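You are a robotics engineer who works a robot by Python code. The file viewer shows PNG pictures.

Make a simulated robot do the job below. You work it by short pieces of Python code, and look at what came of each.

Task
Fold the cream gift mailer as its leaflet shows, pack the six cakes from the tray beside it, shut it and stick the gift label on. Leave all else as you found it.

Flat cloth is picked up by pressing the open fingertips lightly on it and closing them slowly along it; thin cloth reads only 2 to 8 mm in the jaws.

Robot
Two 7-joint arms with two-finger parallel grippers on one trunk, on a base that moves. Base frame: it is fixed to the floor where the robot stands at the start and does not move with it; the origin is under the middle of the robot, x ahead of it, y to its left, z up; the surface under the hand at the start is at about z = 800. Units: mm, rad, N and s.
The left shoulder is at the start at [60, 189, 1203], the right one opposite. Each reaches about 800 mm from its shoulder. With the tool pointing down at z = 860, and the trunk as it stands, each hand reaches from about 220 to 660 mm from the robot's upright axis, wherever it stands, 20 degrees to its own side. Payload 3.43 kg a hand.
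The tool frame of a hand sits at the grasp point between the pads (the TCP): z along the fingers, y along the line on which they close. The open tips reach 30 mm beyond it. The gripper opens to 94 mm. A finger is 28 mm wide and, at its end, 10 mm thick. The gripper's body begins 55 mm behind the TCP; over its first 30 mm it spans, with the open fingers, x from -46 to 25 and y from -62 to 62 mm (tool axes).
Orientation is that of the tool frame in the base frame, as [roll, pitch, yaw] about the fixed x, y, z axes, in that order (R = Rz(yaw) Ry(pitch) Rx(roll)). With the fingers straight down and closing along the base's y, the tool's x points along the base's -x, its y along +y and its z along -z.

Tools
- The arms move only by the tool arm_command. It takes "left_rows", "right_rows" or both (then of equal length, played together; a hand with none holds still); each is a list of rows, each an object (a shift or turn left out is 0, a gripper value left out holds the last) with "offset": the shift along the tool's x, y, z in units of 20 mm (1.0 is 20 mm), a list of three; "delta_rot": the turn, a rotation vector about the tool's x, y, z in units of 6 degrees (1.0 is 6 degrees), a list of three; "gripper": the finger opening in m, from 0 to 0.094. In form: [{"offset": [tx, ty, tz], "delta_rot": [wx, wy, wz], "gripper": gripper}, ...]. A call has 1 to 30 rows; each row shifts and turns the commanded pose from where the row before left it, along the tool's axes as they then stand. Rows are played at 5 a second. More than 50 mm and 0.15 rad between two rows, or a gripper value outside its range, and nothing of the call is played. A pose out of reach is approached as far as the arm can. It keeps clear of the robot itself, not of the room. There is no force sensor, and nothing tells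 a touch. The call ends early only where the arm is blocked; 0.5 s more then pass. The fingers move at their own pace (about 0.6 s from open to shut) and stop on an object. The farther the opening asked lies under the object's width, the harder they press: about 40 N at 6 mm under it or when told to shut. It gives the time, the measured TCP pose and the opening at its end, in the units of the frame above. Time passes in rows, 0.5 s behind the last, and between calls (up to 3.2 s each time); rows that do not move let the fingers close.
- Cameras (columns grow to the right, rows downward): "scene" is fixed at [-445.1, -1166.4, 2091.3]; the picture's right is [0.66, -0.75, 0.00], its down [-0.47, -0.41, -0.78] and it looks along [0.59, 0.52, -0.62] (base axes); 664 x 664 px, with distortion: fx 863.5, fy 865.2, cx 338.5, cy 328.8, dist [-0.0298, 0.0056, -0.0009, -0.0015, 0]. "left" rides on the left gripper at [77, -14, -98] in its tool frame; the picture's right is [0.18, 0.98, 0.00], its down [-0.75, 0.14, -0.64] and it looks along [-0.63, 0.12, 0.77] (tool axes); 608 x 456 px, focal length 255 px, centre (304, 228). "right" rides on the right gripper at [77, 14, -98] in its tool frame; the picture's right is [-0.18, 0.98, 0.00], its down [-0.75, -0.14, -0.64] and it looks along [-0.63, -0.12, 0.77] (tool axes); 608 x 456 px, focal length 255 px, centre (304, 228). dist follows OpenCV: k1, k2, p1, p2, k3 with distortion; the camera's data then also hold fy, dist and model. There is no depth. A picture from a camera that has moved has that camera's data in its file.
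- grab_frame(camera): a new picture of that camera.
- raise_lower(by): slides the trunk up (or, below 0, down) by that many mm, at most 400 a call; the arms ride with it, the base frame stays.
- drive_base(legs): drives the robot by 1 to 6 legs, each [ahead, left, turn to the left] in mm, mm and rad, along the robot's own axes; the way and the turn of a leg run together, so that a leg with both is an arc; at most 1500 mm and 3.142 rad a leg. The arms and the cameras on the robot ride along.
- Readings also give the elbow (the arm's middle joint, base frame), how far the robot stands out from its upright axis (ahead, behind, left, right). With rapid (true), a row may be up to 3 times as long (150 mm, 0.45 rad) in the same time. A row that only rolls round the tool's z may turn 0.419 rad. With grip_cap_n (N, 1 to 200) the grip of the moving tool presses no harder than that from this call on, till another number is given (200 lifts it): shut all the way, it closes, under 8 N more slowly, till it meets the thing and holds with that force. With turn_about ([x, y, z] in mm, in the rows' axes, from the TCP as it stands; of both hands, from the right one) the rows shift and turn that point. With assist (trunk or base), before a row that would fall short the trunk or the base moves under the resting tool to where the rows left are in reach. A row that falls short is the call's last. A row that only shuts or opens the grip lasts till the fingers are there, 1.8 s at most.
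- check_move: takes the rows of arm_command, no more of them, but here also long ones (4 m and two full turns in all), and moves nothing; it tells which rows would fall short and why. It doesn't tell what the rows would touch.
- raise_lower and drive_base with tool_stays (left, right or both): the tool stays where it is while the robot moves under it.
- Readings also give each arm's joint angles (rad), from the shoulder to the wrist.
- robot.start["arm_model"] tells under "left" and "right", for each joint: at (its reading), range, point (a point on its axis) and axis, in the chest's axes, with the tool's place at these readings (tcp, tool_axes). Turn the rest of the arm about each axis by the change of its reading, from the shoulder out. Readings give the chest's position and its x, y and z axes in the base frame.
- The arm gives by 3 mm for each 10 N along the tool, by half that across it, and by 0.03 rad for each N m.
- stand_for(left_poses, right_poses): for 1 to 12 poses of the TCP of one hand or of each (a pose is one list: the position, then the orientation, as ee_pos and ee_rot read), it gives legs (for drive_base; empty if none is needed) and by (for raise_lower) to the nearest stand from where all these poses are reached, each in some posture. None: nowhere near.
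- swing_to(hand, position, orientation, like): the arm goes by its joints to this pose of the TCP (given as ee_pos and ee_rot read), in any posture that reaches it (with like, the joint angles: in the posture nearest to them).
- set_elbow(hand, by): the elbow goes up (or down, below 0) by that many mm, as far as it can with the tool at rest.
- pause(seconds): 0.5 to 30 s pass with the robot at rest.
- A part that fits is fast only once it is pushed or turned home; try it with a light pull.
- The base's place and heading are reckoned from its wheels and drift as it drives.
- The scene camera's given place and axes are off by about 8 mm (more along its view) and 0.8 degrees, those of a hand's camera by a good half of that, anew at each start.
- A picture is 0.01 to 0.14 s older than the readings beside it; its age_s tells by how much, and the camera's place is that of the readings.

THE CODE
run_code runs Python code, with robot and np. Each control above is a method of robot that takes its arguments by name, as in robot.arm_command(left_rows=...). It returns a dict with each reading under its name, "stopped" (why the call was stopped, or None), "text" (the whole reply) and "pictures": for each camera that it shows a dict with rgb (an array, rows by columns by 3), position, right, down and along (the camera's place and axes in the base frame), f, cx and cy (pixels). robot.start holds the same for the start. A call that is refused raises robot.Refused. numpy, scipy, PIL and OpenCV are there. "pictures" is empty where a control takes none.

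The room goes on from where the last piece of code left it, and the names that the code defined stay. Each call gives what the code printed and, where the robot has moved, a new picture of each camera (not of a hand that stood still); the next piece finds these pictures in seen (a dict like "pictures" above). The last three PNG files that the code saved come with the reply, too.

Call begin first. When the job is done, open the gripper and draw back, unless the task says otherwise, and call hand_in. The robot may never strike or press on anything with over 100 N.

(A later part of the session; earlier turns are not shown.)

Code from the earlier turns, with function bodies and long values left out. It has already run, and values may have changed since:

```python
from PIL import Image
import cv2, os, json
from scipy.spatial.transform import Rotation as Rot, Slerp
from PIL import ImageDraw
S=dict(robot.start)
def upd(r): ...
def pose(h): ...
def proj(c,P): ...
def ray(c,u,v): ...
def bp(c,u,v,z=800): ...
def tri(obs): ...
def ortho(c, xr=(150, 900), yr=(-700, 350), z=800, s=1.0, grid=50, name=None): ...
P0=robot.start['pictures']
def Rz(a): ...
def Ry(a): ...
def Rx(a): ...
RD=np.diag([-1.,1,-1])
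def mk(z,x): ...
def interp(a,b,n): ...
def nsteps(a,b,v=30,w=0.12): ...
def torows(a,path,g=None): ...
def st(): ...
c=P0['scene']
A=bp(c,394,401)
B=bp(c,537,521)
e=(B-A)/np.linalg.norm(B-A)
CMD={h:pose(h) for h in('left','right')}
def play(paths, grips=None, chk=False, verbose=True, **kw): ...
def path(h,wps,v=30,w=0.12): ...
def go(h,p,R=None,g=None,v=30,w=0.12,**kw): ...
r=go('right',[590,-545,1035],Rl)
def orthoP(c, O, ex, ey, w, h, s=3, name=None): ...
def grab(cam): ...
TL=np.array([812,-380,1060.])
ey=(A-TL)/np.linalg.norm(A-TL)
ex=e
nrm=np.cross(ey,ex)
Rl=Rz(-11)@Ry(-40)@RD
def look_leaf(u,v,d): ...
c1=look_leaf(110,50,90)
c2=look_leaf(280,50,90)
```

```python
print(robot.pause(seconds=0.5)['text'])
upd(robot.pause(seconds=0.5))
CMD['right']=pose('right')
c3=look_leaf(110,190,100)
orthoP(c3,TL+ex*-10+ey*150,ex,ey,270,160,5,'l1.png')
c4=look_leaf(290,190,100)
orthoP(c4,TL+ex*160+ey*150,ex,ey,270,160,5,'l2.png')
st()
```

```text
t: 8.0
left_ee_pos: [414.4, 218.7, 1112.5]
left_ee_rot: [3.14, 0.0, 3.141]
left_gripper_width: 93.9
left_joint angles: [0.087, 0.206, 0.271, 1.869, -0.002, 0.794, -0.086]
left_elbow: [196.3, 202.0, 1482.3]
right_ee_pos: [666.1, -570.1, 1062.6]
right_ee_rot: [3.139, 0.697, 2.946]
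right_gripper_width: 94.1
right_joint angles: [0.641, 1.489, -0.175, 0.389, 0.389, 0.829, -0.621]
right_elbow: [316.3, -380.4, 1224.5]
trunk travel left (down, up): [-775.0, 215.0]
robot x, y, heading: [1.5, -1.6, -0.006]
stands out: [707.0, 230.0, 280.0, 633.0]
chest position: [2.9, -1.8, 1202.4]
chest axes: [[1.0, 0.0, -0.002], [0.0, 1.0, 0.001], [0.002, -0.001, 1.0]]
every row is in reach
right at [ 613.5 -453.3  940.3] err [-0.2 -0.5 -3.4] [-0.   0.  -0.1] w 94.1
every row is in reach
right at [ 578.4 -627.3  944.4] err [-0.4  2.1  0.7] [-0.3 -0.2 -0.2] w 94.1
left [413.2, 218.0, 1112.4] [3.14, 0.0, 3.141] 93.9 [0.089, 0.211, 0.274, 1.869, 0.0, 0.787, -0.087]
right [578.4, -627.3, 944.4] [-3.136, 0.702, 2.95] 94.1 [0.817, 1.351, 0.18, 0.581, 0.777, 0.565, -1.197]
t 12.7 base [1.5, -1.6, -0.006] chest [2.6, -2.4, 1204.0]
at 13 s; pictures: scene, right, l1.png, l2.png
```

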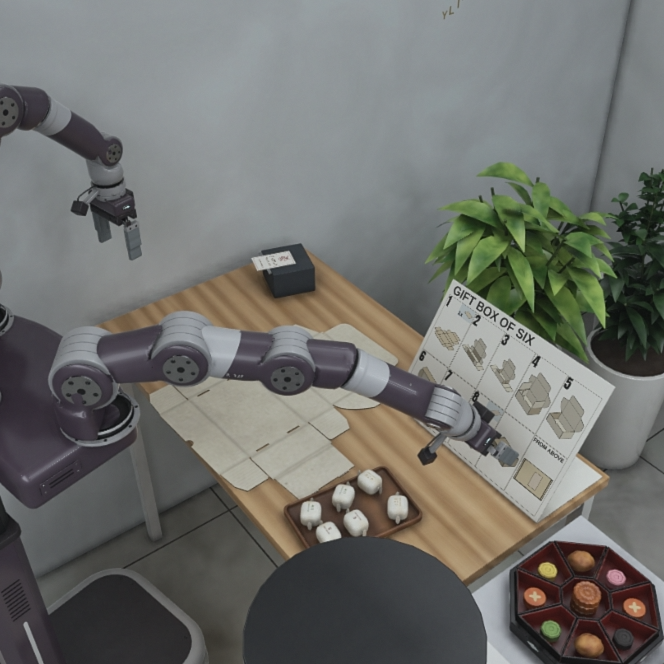

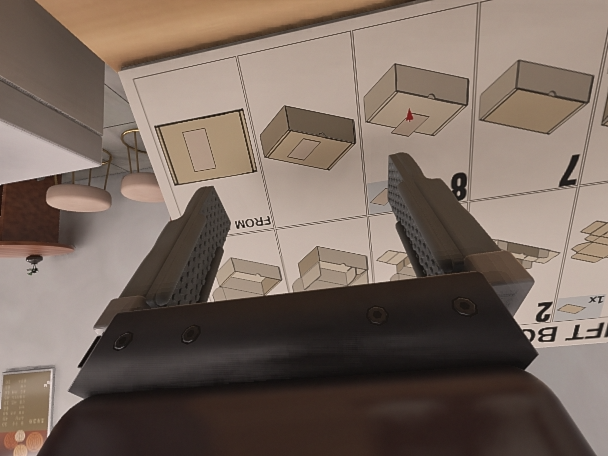

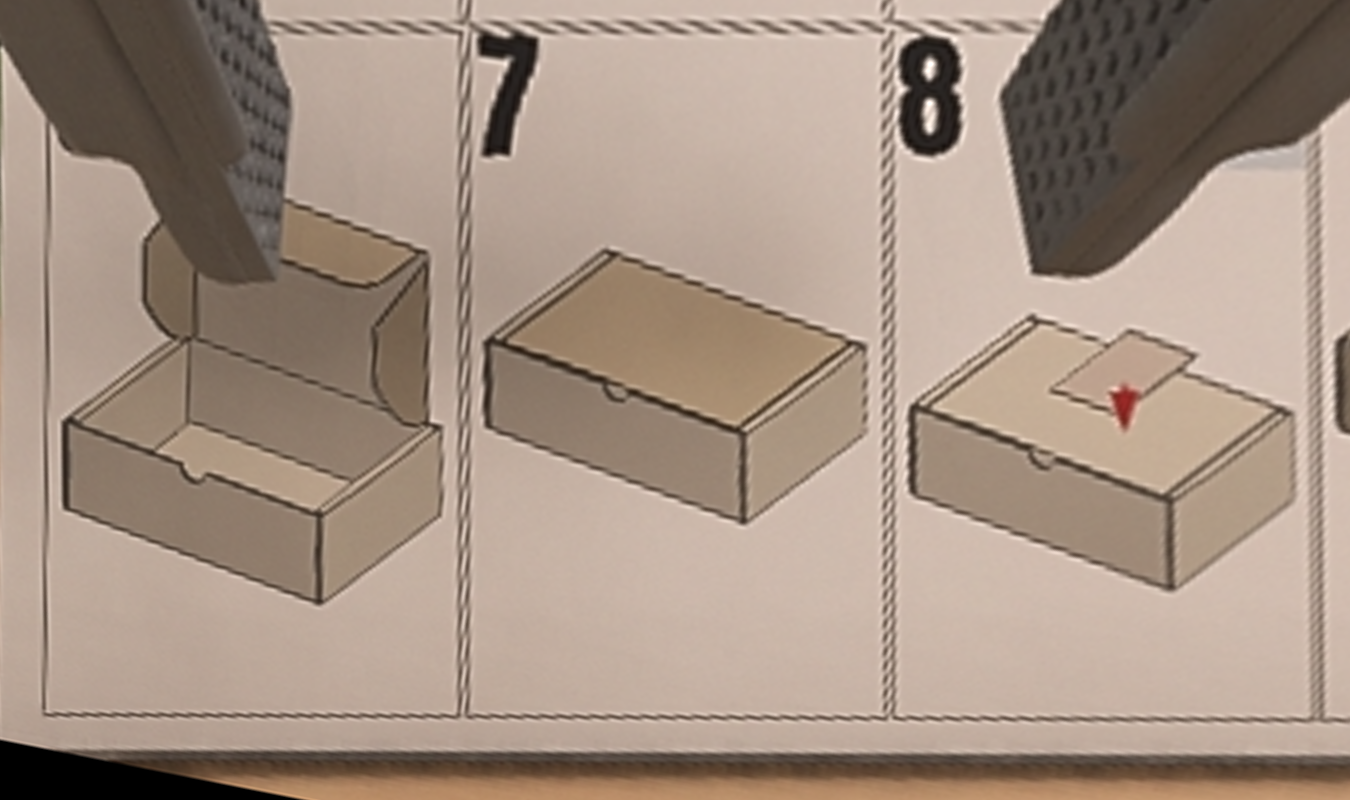

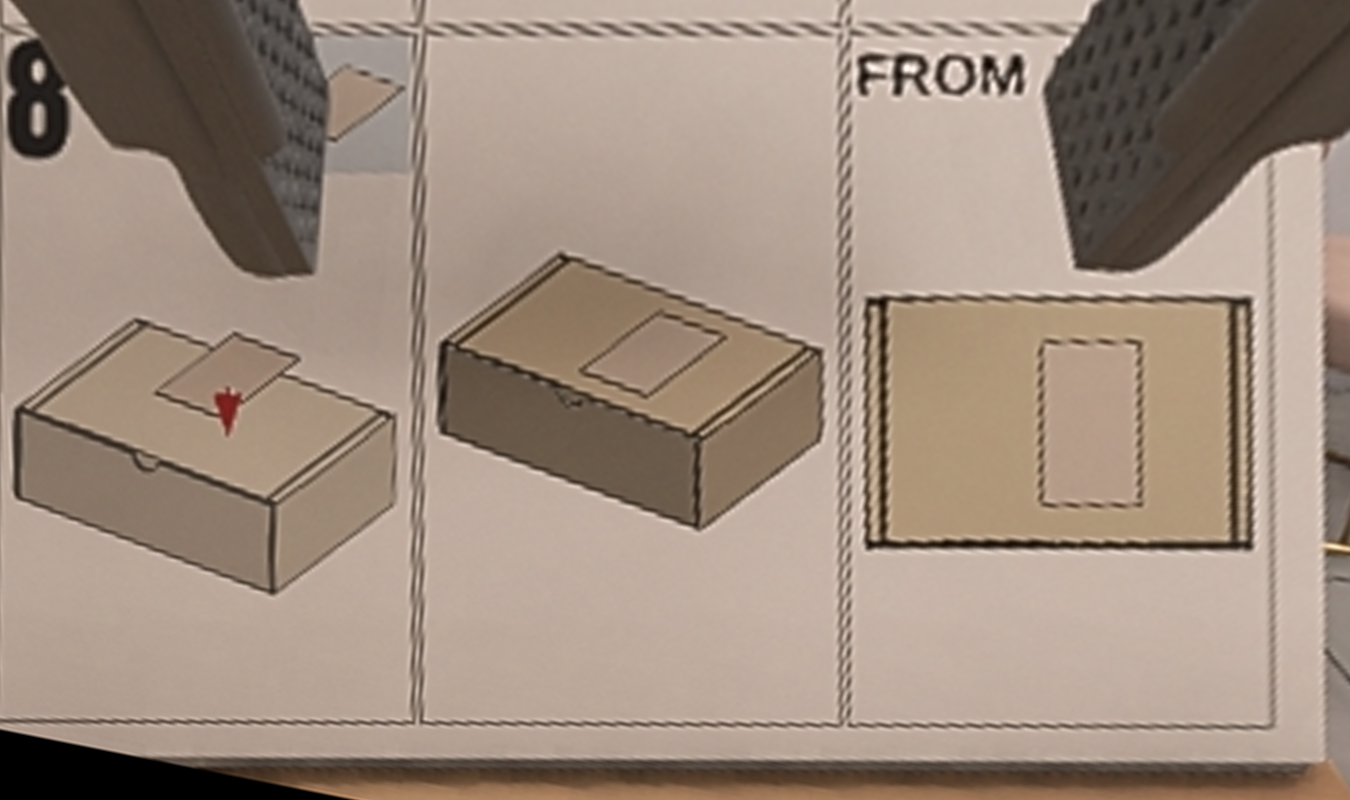

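```python
LEAF=dict(c1=c1,c2=c2,c3=c3,c4=c4)
CAL=[]
def snap(h):
    upd(robot.pause(seconds=0.5))
    c=grab(h);c['hand']=h;c['pose']=pose(h);CAL.append(c);return c
go('right',[480,-480,1000],Rz(-10)@RD)
go('right',[470,-300,980],Rz(-8)@Ry(25)@RD);a1=snap('right')
go('right',[430,-130,1000],Rz(-8)@Ry(25)@RD);a2=snap('right')
ortho(a1,(230,650),(-480,0),s=2.5,name='o1.png');ortho(a2,(230,650),(-420,200),s=2.2,name='o2.png')
st()
```

```text
right at [ 479.6 -479.4 1000.1] err [-0.4  0.6  0.1] [-0.6 -0.3 -0.1] w 94.1
right at [ 473.4 -406.8  988.8] err [   3.4 -106.8    8.8] [ -2.8 -14.8  -1. ] w 94.1
right at [ 434.7 -237.5  991.7] err [   4.7 -107.5   -8.3] [ -2.9 -15.   -1.2] w 94.1
left [415.0, 219.6, 1112.1] [-3.141, 0.0, 3.141] 93.9 [0.087, 0.178, 0.335, 1.833, -0.002, 0.796, -0.086]
right [434.8, -237.4, 991.7] [-3.131, -0.17, 2.978] 94.1 [0.126, 0.618, 0.286, 1.681, -0.005, 0.724, 0.04]
t 19.4 base [1.5, -1.6, -0.006] chest [1.4, -0.3, 1205.0]
at 19 s; pictures: scene, right, o1.png, o2.png
```

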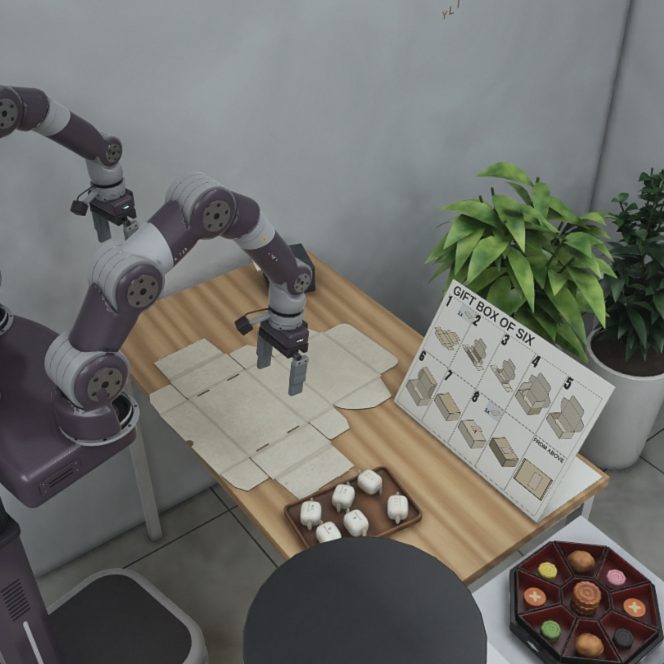

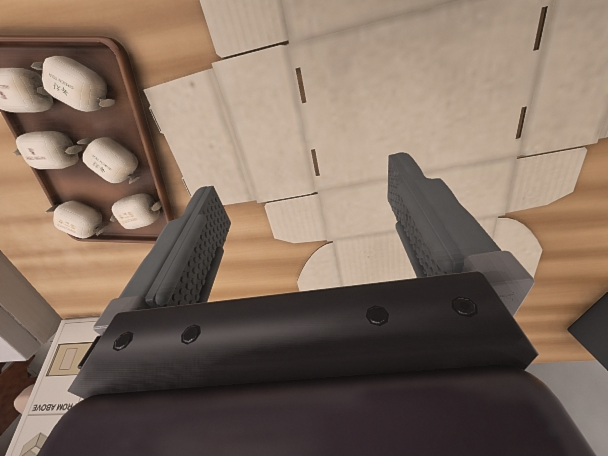

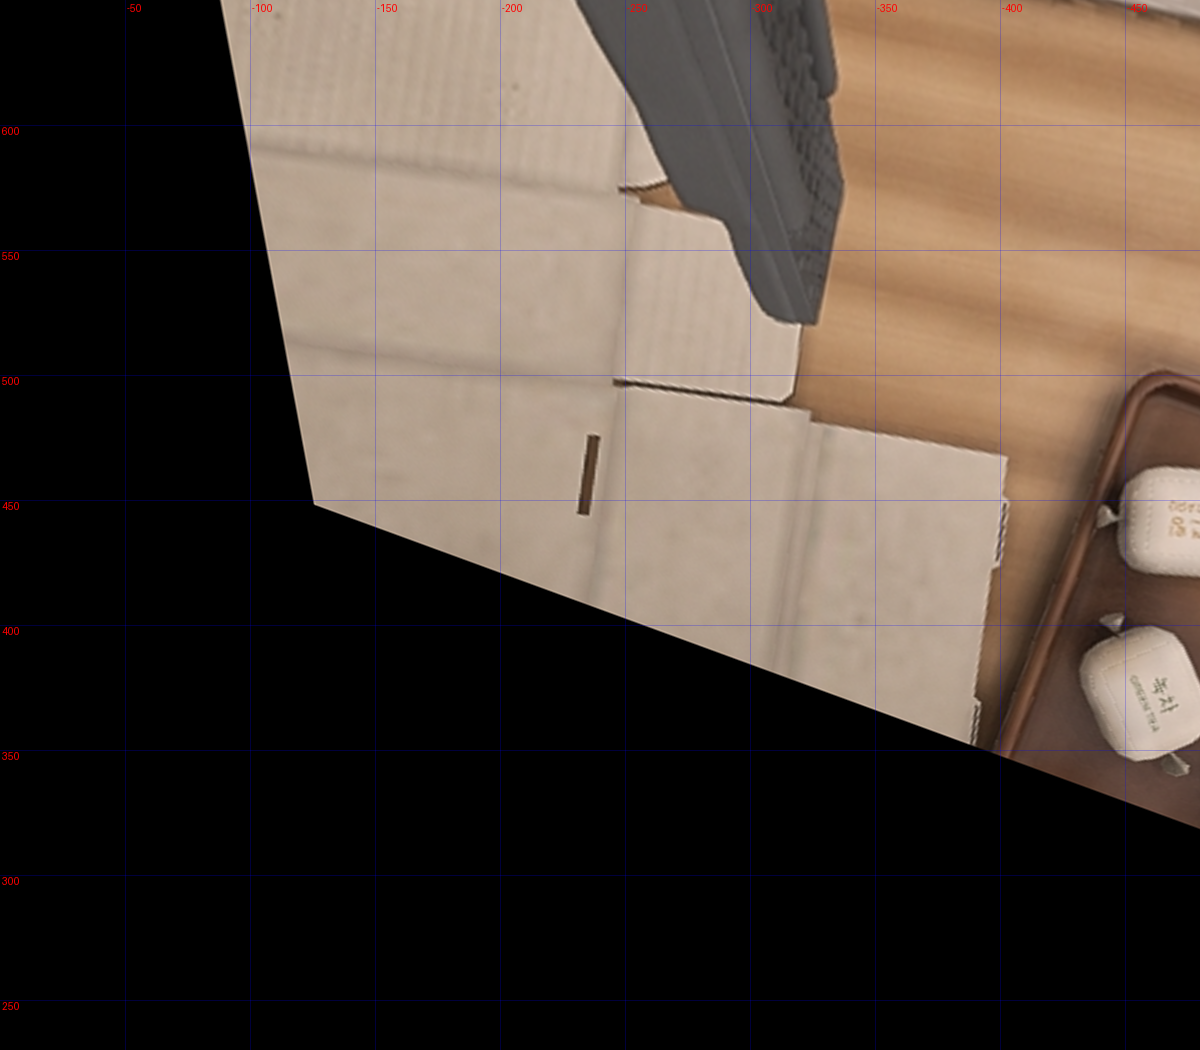

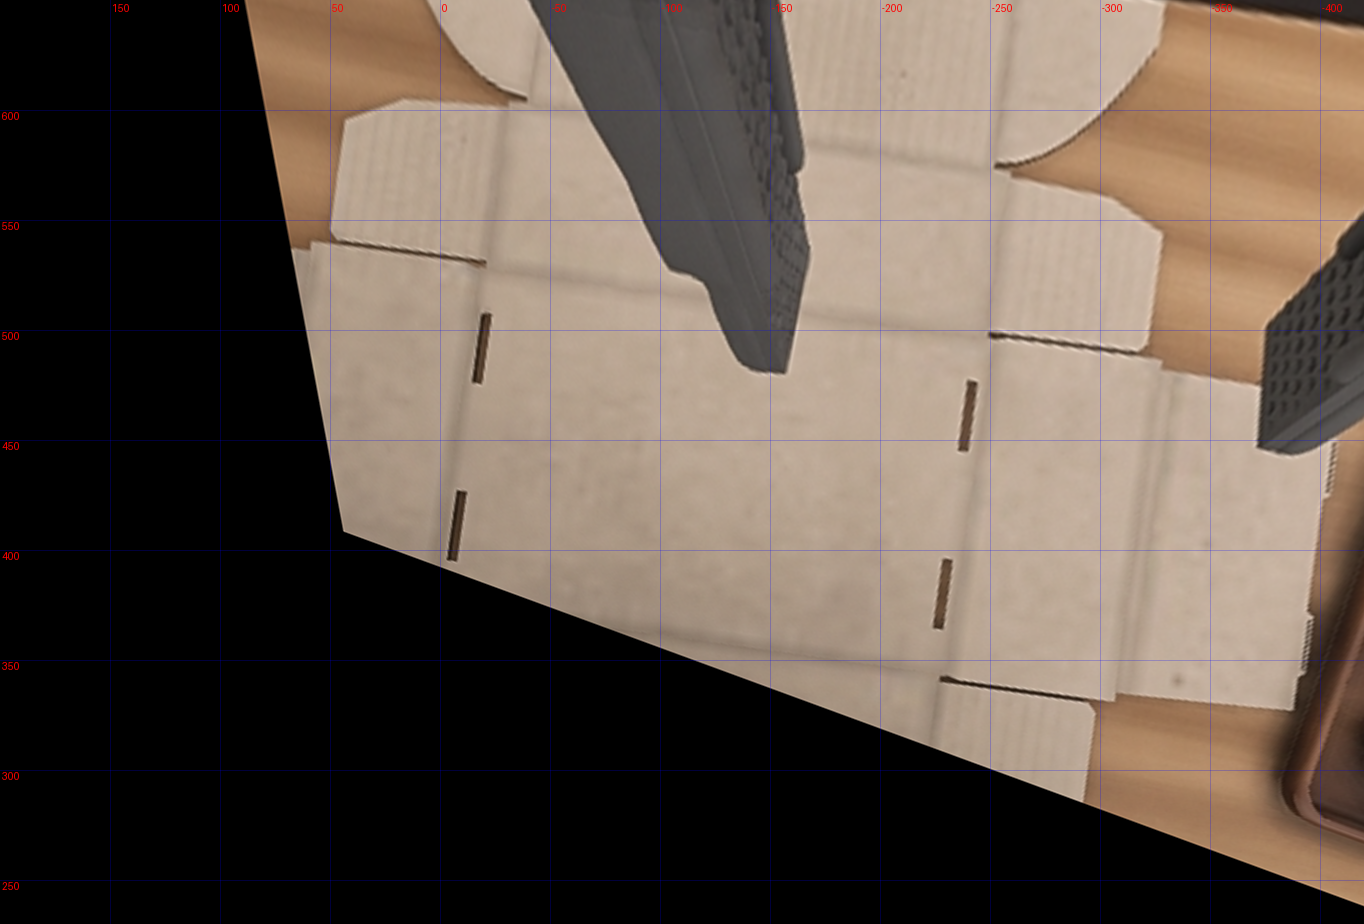

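```python
from scipy.optimize import least_squares
AM=robot.start['arm_model']
def fk(h,q,full=False):
    m=AM[h];T=np.eye(4);pts=[]
    for i in range(7):
        a=np.array(m['axis'][i]);a=a/np.linalg.norm(a);p=np.array(m['point'][i])
        pts.append(T[:3,:3]@p+T[:3,3])
        R=Rot.from_rotvec(a*(q[i]-m['at'][i])).as_matrix()
        Ti=np.eye(4);Ti[:3,:3]=R;Ti[:3,3]=p-R@p
        T=T@Ti
    p=T[:3,:3]@np.array(m['tcp'])+T[:3,3];R=T[:3,:3]@np.array(m['tool_axes']).T
    C=np.array(S['chest axes']).T;c=np.array(S['chest position'])
    if full: return C@p+c,C@R,[C@x+c for x in pts]
    return C@p+c,C@R
for h in('left','right'):
    p,R=fk(h,S[h+'_joint angles']);print(p-pose(h)[0],np.degrees(Rot.from_matrix(R@pose(h)[1].T).as_rotvec()))
def play(paths,grips=None,chk=False,verbose=True,force=False,**kw):
    grips=grips or {}
    n=max(len(p) for p in paths.values())
    paths={h:list(p)+[p[-1]]*(n-len(p)) for h,p in paths.items()}
    r=None
    for i in range(0,n,30):
        args={}
        for h,p in paths.items():
            g=grips.get(h)
            if isinstance(g,(list,np.ndarray)): g=(list(g)+[g[-1]]*n)[i:i+30]
            args[h+'_rows']=torows(CMD[h],p[i:i+30],g)
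        t=robot.check_move(**args)['text']
        if chk: print(t);return 'every row is in reach' in t
        if 'every row is in reach' not in t and not force:
            print(t);raise RuntimeError('not in reach')
        r=upd(robot.arm_command(**args,**kw))
        bad=False
        for h,p in paths.items():
            CMD[h]=(np.array(p[i:i+30][-1][0],float),p[i:i+30][-1][1])
            q,Q=pose(h)
            er=q-CMD[h][0];ea=np.degrees(Rot.from_matrix(Q@CMD[h][1].T).as_rotvec())
            if verbose: print(h,'at',q,'err',np.round(er,1),np.round(ea,1),'w',S[h+'_gripper_width'])
            if np.linalg.norm(er)>14 or np.linalg.norm(ea)>6: bad=True
        extra=[l for l in r['text'].split('\n') if not any(l.startswith(k) for k in('t:','left_','right_','trunk travel','robot x','stands out','chest','left joints allow','right joints allow'))]
        if extra: print('EXTRA',extra)
        if r['stopped'] or bad:
            print('STOPPED',r['stopped'])
            for h in paths: CMD[h]=pose(h)
            raise RuntimeError('stopped')
    return r
CMD['right']=pose('right');CMD['left']=pose('left')
go('right',[400,-330,960],Rz(-8)@RD);a3=snap('right')
go('right',[330,-200,960],Rz(-8)@RD);a4=snap('right')
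go('right',[330,-100,960],Rz(20)@RD);a5=snap('right')
go('right',[540,-150,960],Rz(-8)@RD);a6=snap('right')
ortho(a4,(230,650),(-420,200),s=2.2,name='o1.png');ortho(a5,(230,650),(-420,200),s=2.2,name='o2.png');ortho(a6,(430,850),(-420,200),s=2.2,name='o3.png')
```

```text
[-2.79538647  0.5873339   0.98699495] [0.08364039 0.05275668 0.01786683]
[-1.57413948  0.88051326  0.39940901] [ 0.01269523 -0.13615775  0.04251494]
right at [ 401.5 -329.8  960.5] err [1.5 0.2 0.5] [ 0.2 -0.2 -0.1] w 94.1
right at [ 328.  -200.4  958.7] err [-2.  -0.4 -1.3] [ 0.1 -0.2 -0.1] w 94.1
right at [331.4 -99.1 961.4] err [1.4 0.9 1.4] [ 0.  -0.1  0.1] w 94.1
right at [ 541.  -147.6  958.6] err [ 1.   2.4 -1.4] [0.2 0.1 0.2] w 94.1
at 28 s; pictures: scene, right, o1.png, o2.png, o3.png
```

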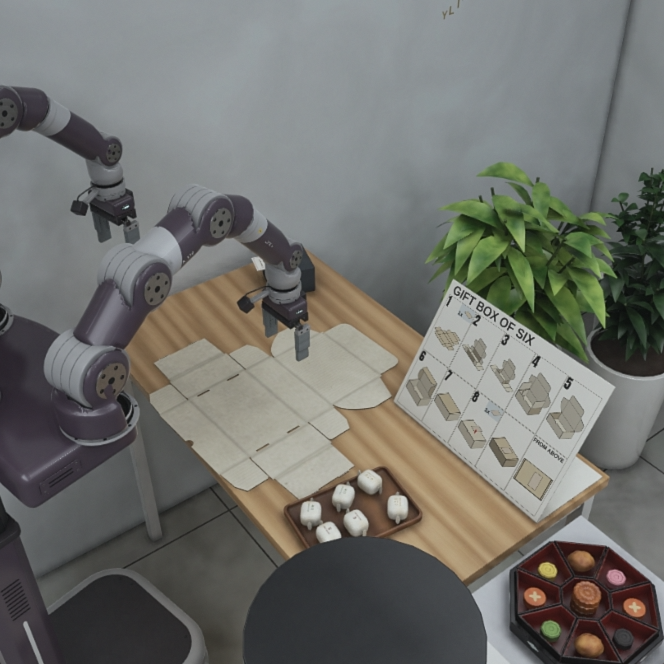

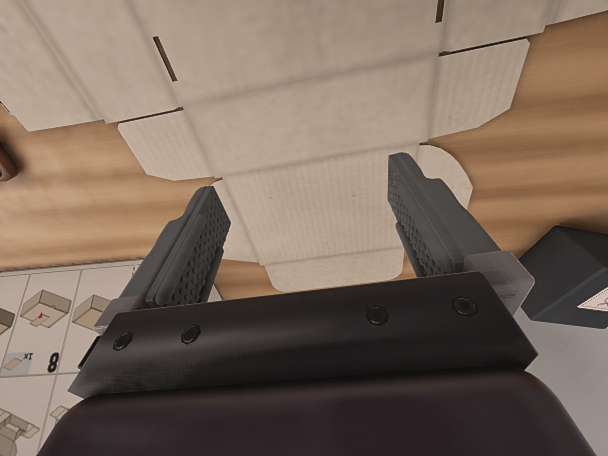

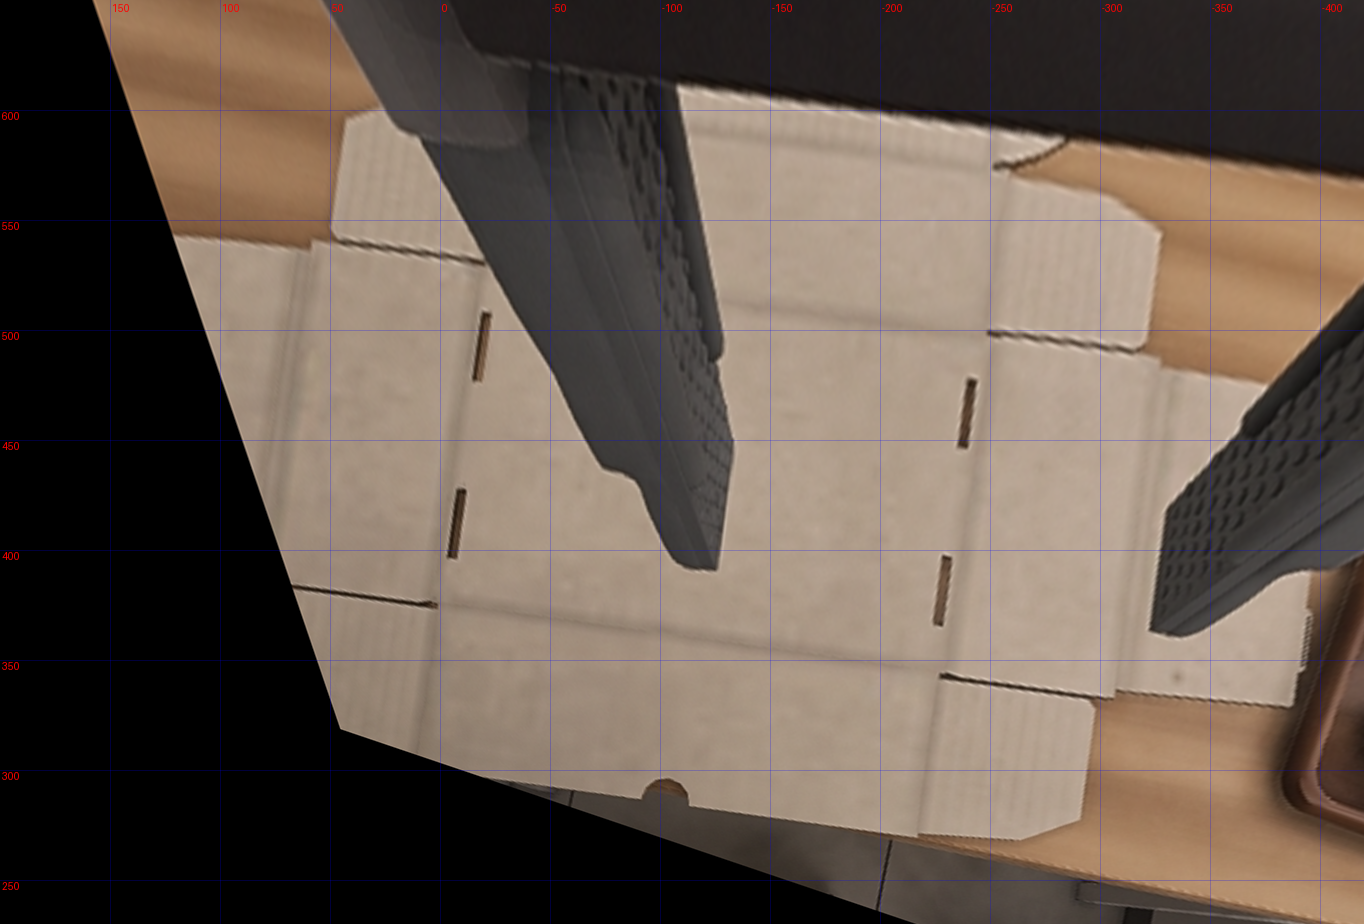

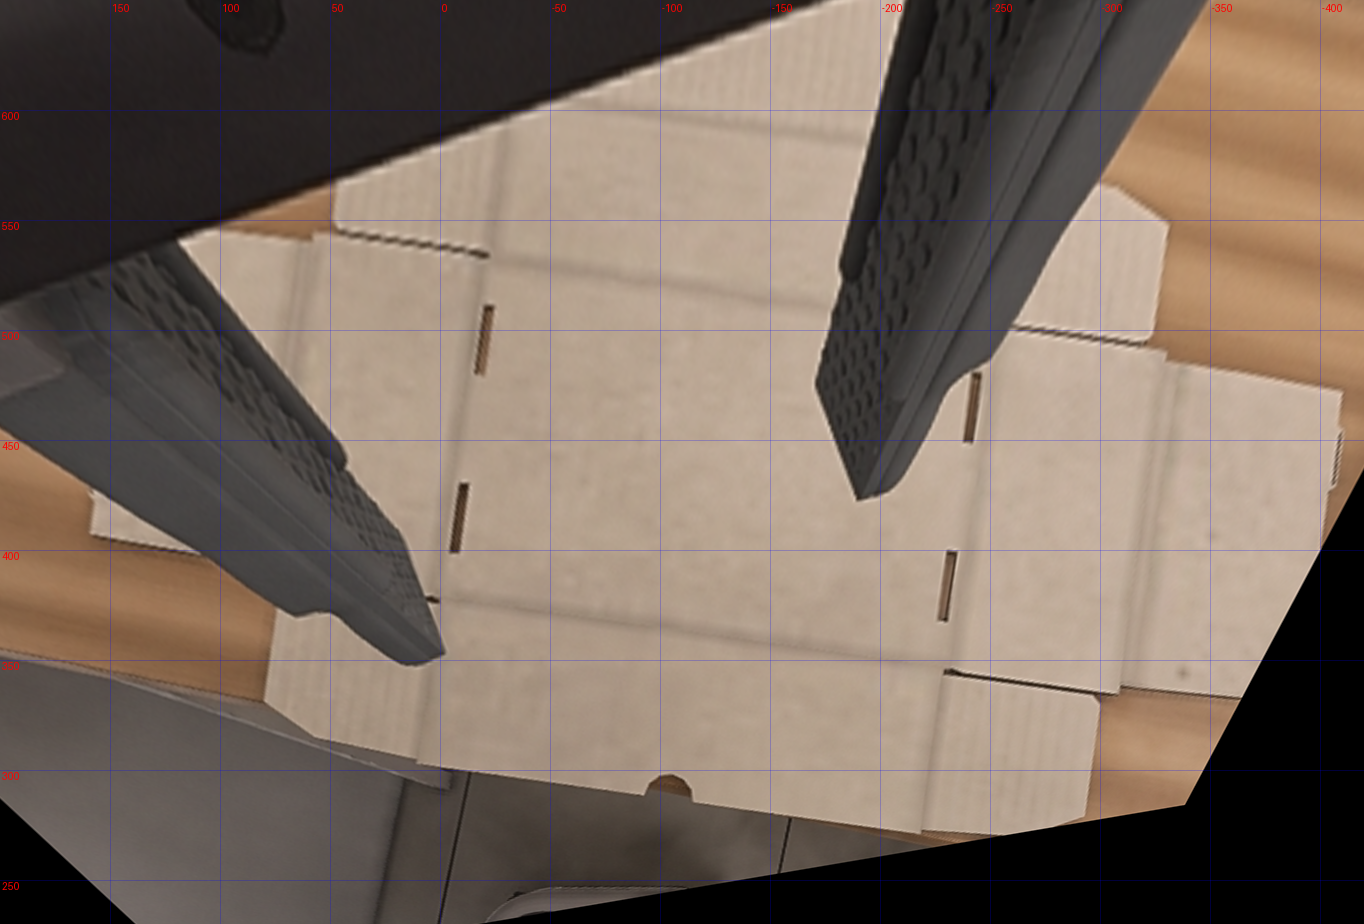

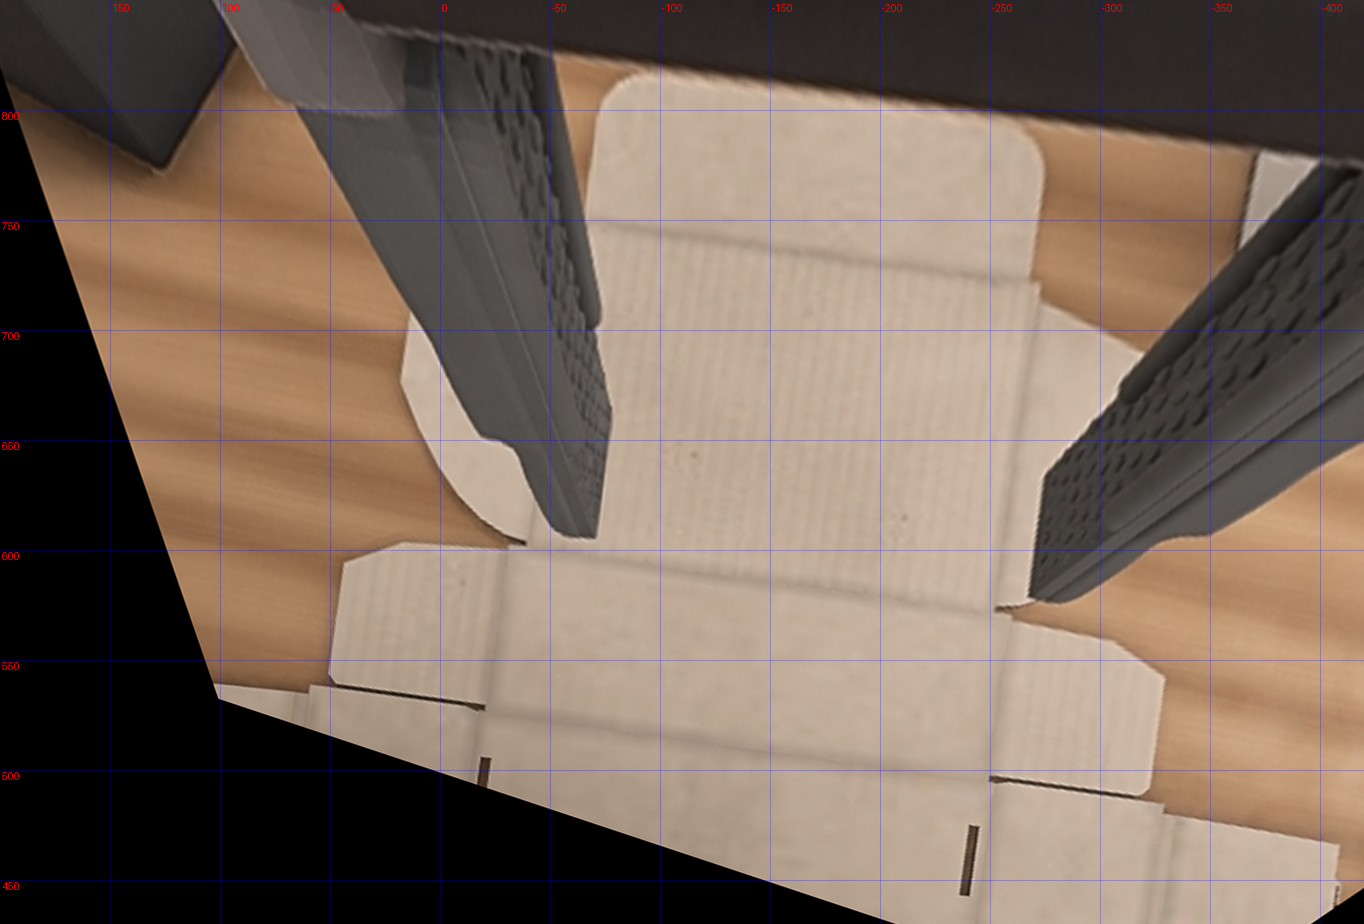

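```python
go('right',[420,-130,900],Rz(-8)@Ry(-10)@RD);a7=snap('right')
go('right',[420,-250,920],Rz(70)@RD);a8=snap('right')
go('right',[400,-420,1020],Rz(-8)@RD)
go('left',[400,100,980],Rz(-8)@RD);b1=snap('left')
go('left',[330,-60,960],Rz(-8)@RD);b2=snap('left')
go('left',[420,-100,900],Rz(-8)@Ry(-10)@RD);b3=snap('left')
go('left',[450,0,920],Rz(-80)@RD);b4=snap('left')
go('left',[540,-60,960],Rz(-8)@RD);b5=snap('left')
go('left',[640,130,1000],Rz(0)@Ry(-30)@RD);b6=snap('left')
ortho(b1,(230,650),(-220,400),s=2.2,name='o1.png');ortho(b2,(230,650),(-420,200),s=2.2,name='o2.png')
```

```text
right at [ 421.6 -128.3  898. ] err [ 1.6  1.7 -2. ] [-0.1  0.1  0.2] w 94.1
right at [ 419.9 -248.6  919.7] err [-0.1  1.4 -0.3] [ 0.4 -0.   0. ] w 94.1
right at [ 400.5 -419.1 1019.1] err [ 0.5  0.9 -0.9] [ 0.4 -0.1  0.1] w 94.1
left at [397.9  98.6 981.9] err [-2.1 -1.4  1.9] [0.3 0.  0.1] w 93.9
left at [327.7 -59.2 961.9] err [-2.3  0.8  1.9] [ 0.4 -0.   0.2] w 93.9
left at [419.1 -99.3 903.1] err [-0.9  0.7  3.1] [0.2 0.2 0.3] w 93.9
left at [4.487e+02 8.000e-01 9.216e+02] err [-1.3  0.8  1.6] [ 0.2  0.1 -0.1] w 93.9
left at [539.4 -60.2 961.6] err [-0.6 -0.2  1.6] [ 0.3 -0.   0.3] w 93.9
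left at [ 639.9  131.3 1000.5] err [-0.1  1.3  0.5] [-0.1  0.1 -0.3] w 93.9
at 53 s; pictures: scene, right, left, o1.png, o2.png
```

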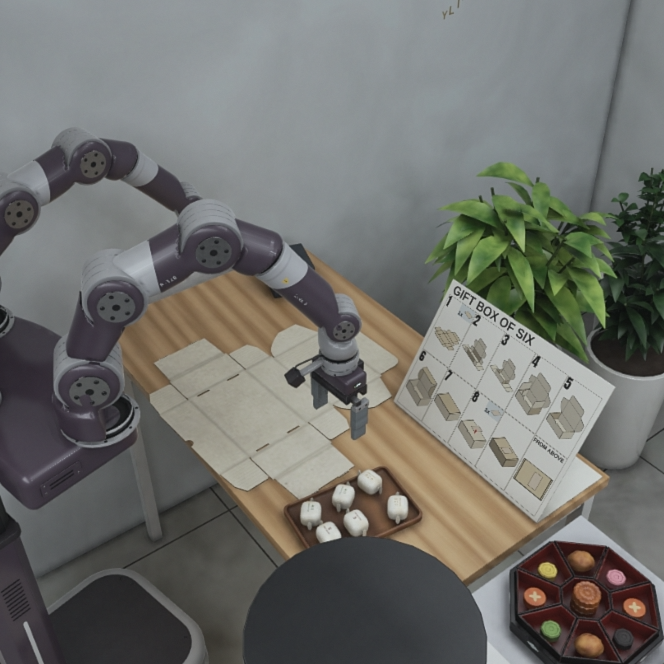

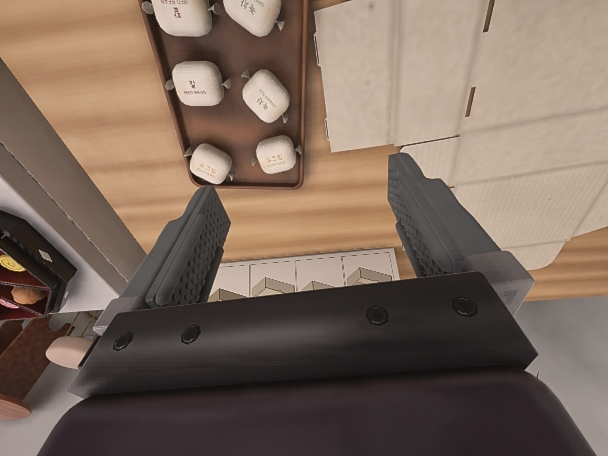

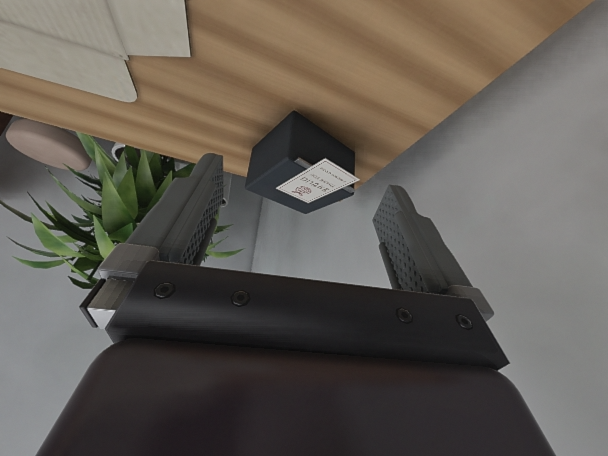

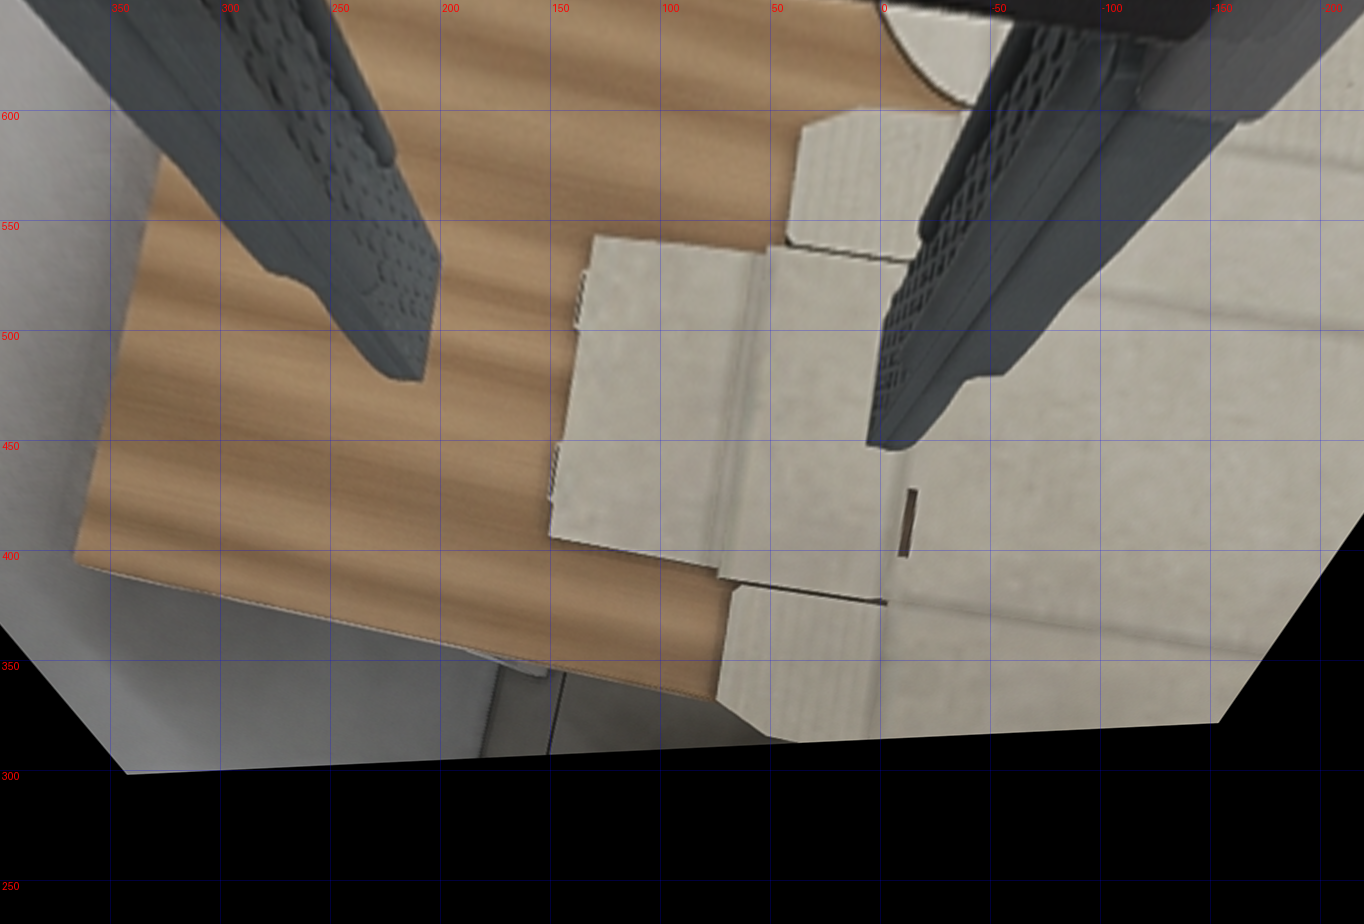

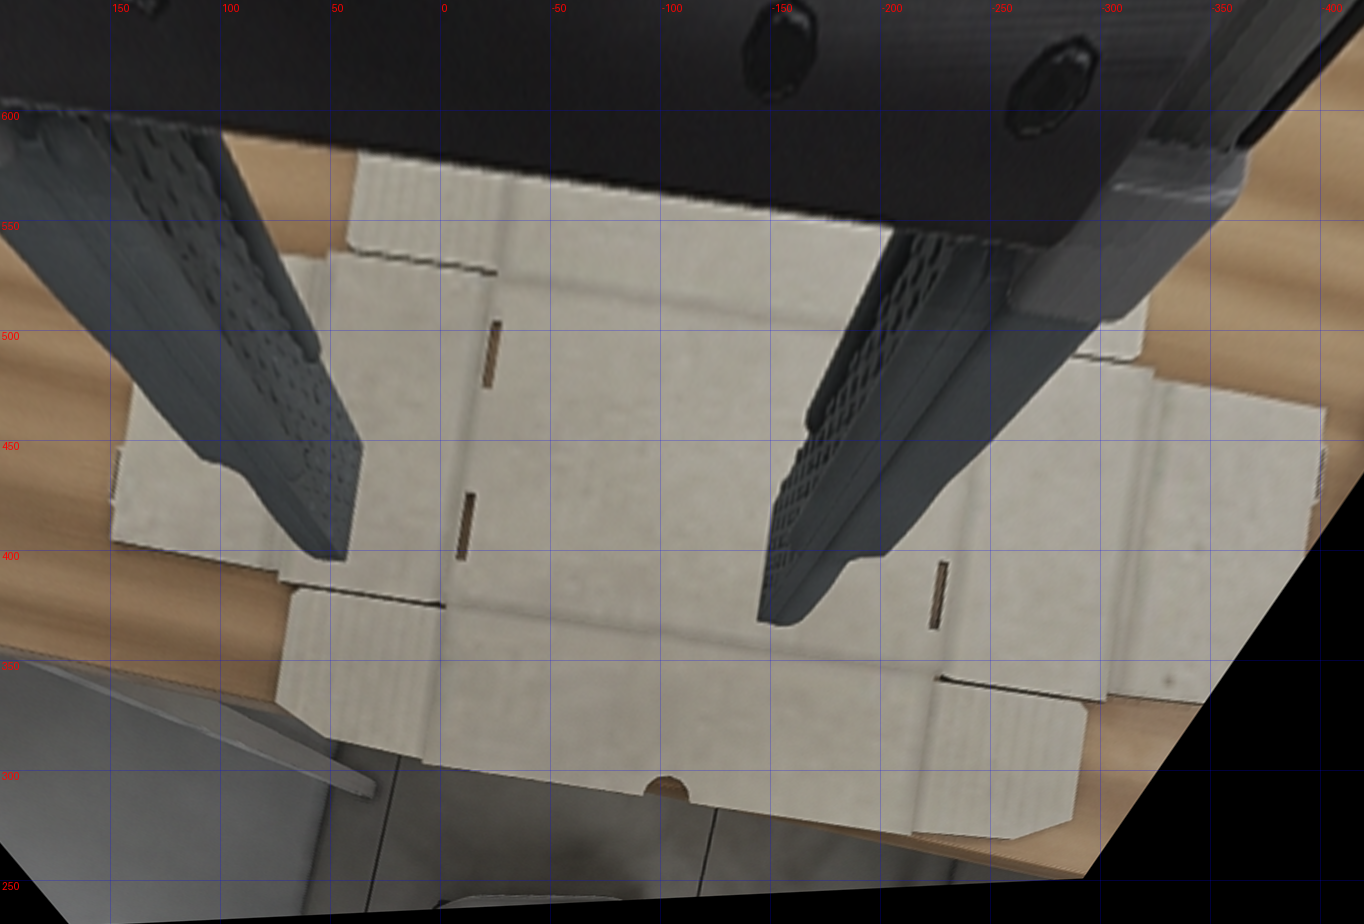

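```python
MASKP={'right':[(0,456),(0,400),(65,390),(90,325),(150,240),(195,182),(217,182),(235,222),(215,298),(412,272),(385,200),(386,150),(412,150),(445,178),(535,270),(542,360),(608,456)],
'left':[(30,456),(100,340),(76,305),(100,255),(170,178),(205,150),(227,152),(227,210),(202,262),(385,282),(370,220),(386,182),(408,185),(495,290),(512,365),(560,456)]}
MASK={}
for h in MASKP:
    m=np.zeros((456,608),np.uint8);cv2.fillPoly(m,[np.array(MASKP[h],np.int32)],1);MASK[h]=m
def patch(c,P,half,s=3):
    g=np.arange(-half,half+1e-6,1/s);X,Y=np.meshgrid(P[0]-g,P[1]-g,indexing='ij')
    uv=proj(c,np.stack([X.ravel(),Y.ravel(),np.full(X.size,P[2])],1)).astype(np.float32).reshape(X.shape+(2,))
    H,W=c['rgb'].shape[:2]
    ok=(uv[...,0]>1)&(uv[...,0]<W-2)&(uv[...,1]>1)&(uv[...,1]<H-2)
    if c.get('hand'): ok&=cv2.remap(MASK[c['hand']],uv[...,0],uv[...,1],cv2.INTER_NEAREST)==0
    im=cv2.remap(c['rgb'][...,2].astype(np.float32),uv[...,0],uv[...,1],cv2.INTER_CUBIC)
    res=np.sqrt(abs(np.linalg.det(np.stack([uv[-1,0]-uv[0,0],uv[0,-1]-uv[0,0]]))))/(2*half)
    return im,ok,res
FE=[(491,-20),(411,-8),(461,-240),(380,-228),(531,-20),(498,-250),(342,-228),(375,0),(540,54),(487,-325),(332,-303),(385,70),(290,-102),(603,-38),(574,-252),(468,-403),(406,152),(543,132),(328,-385),(595,42),(545,-325),(722,-270),(279,-290)]
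sc=dict(seen['scene']);
sc=robot.grab_frame(camera='scene')['pictures']['scene']
IMS=CAL[:-1]+[sc]
OBS=[]
for j,f in enumerate(FE):
    P=np.array([*f,800.]);hh=20 if j<4 else 12
    ps=[patch(c,P,hh) for c in IMS]
    sco=[p[2] if p[1].all() else 0 for p in ps];i0=int(np.argmax(sco))
    T=ps[i0][0]
    for i,c in enumerate(IMS):
        im,ok,res=patch(c,P,hh+10)
        mm=cv2.matchTemplate(cv2.GaussianBlur(im,(0,0),1.5),cv2.GaussianBlur(T,(0,0),1.5),cv2.TM_CCOEFF_NORMED)
        _,mx,_,(a,b)=cv2.minMaxLoc(mm)
        if mx>0.8 and 0<a<mm.shape[1]-1 and 0<b<mm.shape[0]-1 and ok[b:b+T.shape[0],a:a+T.shape[1]].all():
            Q=P-np.array([(b-30)/3,(a-30)/3,0]);OBS.append((i,j,proj(c,Q)[0]))
print(len(OBS),np.bincount([o[0] for o in OBS]))
def corr(c,x):
    c=dict(c);M=np.stack([c['right'],c['down'],c['along']],1)
    c['position']=c['position']+M@x[:3];M=M@Rot.from_rotvec(x[3:6]).as_matrix()
    c['right'],c['down'],c['along']=M.T;return c
def unpack(x):
    return {'right':x[0:6],'left':x[6:12],None:x[12:18]},x[18],x[19:19+3*len(FE)].reshape(-1,3),x[19+3*len(FE):].reshape(-1,6)
def res(x):
    K,z,F,N=unpack(x)
    cs=[corr(c,K[c.get('hand')]+N[i]) for i,c in enumerate(IMS)]
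    r=[(proj(cs[i],F[j])[0]-uv)/0.4 for i,j,uv in OBS]
    pr=[K['right']/[3,3,3,.006,.006,.006],K['left']/[3,3,3,.006,.006,.006],K[None]/[8,8,12,.012,.012,.012],(N/[.7,.7,.7,.002,.002,.002]).ravel(),(F[:,2]-z)/np.array([0.1]*8+[3]*(len(FE)-8))]
    return np.concatenate(r+pr)
x0=np.concatenate([np.zeros(18),[800],np.array([[*f,800.] for f in FE]).ravel(),np.zeros(6*len(IMS))])
sol=least_squares(res,x0,loss='soft_l1',x_scale='jac')
K,z,F,N=unpack(sol.x);np.set_printoptions(suppress=True,precision=3,linewidth=160)
print(K,z);print(F);print(np.std(sol.fun[:2*len(OBS)])*0.4);print(N)
```

```text
128 [ 4 12  6 13  9  9  5  8  8 13  8  6  7 20]
{'right': array([ 0.272, -2.352,  4.177, -0.001, -0.001,  0.003]), 'left': array([-1.739,  0.341, -3.717, -0.003,  0.008, -0.001]), None: array([ 0.561,  2.026, -1.036,  0.003, -0.003,  0.004])} 801.8657287656526
[[ 489.553  -20.065  801.876]
 [ 409.28    -7.171  801.869]
 [ 461.681 -238.01   801.873]
 [ 378.484 -229.987  801.886]
 [ 530.399  -23.914  801.864]
 [ 497.61  -250.637  801.847]
 [ 343.704 -222.993  801.852]
 [ 372.481    0.768  801.859]
 [ 539.332   48.156  801.923]
 [ 483.195 -323.949  801.987]
 [ 330.042 -297.947  801.953]
 [ 382.43    72.342  801.651]
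 [ 291.406 -103.474  801.566]
 [ 602.531  -37.522  801.528]
 [ 574.072 -252.715  801.303]
 [ 468.02  -396.363  802.207]
 [ 404.605  153.881  801.621]
 [ 541.422  133.902  801.785]
 [ 329.304 -382.621  803.731]
 [ 595.237   44.955  801.76 ]
 [ 539.307 -324.076  802.059]
 [ 711.419 -271.096  801.658]
 [ 280.285 -290.891  801.964]]
0.11884775686657706
[[ 0.066 -0.335 -0.118  0.001  0.    -0.   ]
 [ 0.453 -0.163  0.141  0.     0.001  0.   ]
 [-0.233  0.04   0.683 -0.001 -0.002  0.   ]
 [ 0.079  0.798 -0.229 -0.001  0.     0.   ]
 [-0.126 -0.114 -0.288  0.001 -0.    -0.001]
 [-1.091 -0.063  0.031  0.    -0.001 -0.001]
 [ 0.295 -0.003  0.472 -0.    -0.     0.   ]
 [ 0.156 -0.027 -0.355  0.     0.001  0.001]
 [ 0.955 -0.293  0.203  0.     0.001  0.   ]
 [-0.519  0.544  0.543 -0.001  0.    -0.001]
 [-0.083  0.49  -1.483 -0.001 -0.001  0.   ]
 [-0.102 -0.965 -0.058  0.002  0.     0.   ]
 [-0.046  0.024 -0.061  0.    -0.     0.   ]
 [ 0.004  0.015 -0.004  0.    -0.     0.   ]]
at 53 s; pictures: none, as the robot has not moved
```

```python
KC=K
def fix(c,h):
    if c.get('fixed'): return c
    c=corr(c,KC[h if h!='scene' else None]);c['fixed']=True
    if h!='scene': c['hand']=h
    return c
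CIM=[corr(c,K[c.get('hand')]+N[i]) for i,c in enumerate(IMS)]
class BF:
    def __init__(s,x,y,a): s.o=np.array([x,y,0.]);s.a=a;s.R=Rz(a)
    def w(s,u,v,z): return s.o+s.R@np.array([u,v,800.+z])
    def l(s,P): return s.R.T@(np.array(P)-s.o)-[0,0,800]
    def __repr__(s): return f'BF({s.o[0]:.1f},{s.o[1]:.1f},{s.a:.2f})'
B=BF(435,-124,-8)
def orthoB(cs,ur=(-170,400),vr=(-300,300),z=2,s=2.,grid=20,name=None,B_=None,lines=None):
    b=B_ or B
    if isinstance(cs,dict): cs=[cs]
    us=ur[1]-np.arange(int((ur[1]-ur[0])*s))/s;vs=vr[1]-np.arange(int((vr[1]-vr[0])*s))/s
    U,V=np.meshgrid(us,vs,indexing='ij')
    P=np.stack([U.ravel(),V.ravel(),np.full(U.size,800.+z)],1)@b.R.T+b.o
    acc=np.zeros(U.shape+(3,));ws=np.zeros(U.shape)+1e-12
    for c in cs:
        uv=proj(c,P).astype(np.float32).reshape(U.shape+(2,));H,W=c['rgb'].shape[:2]
        ok=(uv[...,0]>1)&(uv[...,0]<W-2)&(uv[...,1]>1)&(uv[...,1]<H-2)
        if len(cs)>1 and c.get('hand'): ok&=cv2.remap(MASK[c['hand']],uv[...,0],uv[...,1],cv2.INTER_NEAREST)==0
        w=ok*(200/np.maximum(1,((P-c['position'])@c['along'])).reshape(U.shape))**6
        acc+=w[...,None]*cv2.remap(c['rgb'],uv[...,0],uv[...,1],cv2.INTER_CUBIC);ws+=w
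    im=Image.fromarray((acc/ws[...,None]).astype(np.uint8));d=ImageDraw.Draw(im,'RGBA')
    if grid:
        for x in range(int(np.ceil(ur[0]/grid))*grid,int(ur[1]),grid):
            d.line([(0,(ur[1]-x)*s),(im.width,(ur[1]-x)*s)],fill=(0,0,255,35 if x else 120));d.text((2,(ur[1]-x)*s),str(x),fill=(255,0,0,255))
        for y in range(int(np.ceil(vr[0]/grid))*grid,int(vr[1]),grid):
            d.line([((vr[1]-y)*s,0),((vr[1]-y)*s,im.height)],fill=(0,0,255,35 if y else 120));d.text(((vr[1]-y)*s+2,2),str(y),fill=(255,0,0,255))
    for L in lines or []:
        d.line([((vr[1]-p[1])*s,(ur[1]-p[0])*s) for p in L],fill=(0,255,0,160))
    if name: im.save(name)
    return im
orthoB(CIM[:-1],(-170,400),(-300,300),s=2.5,name='o1.png')
orthoB(CIM[:-1],(-170,170),(-290,0),s=4.5,name='o2.png',grid=10)
```

```text
at 53 s; pictures: o1.png, o2.png
```

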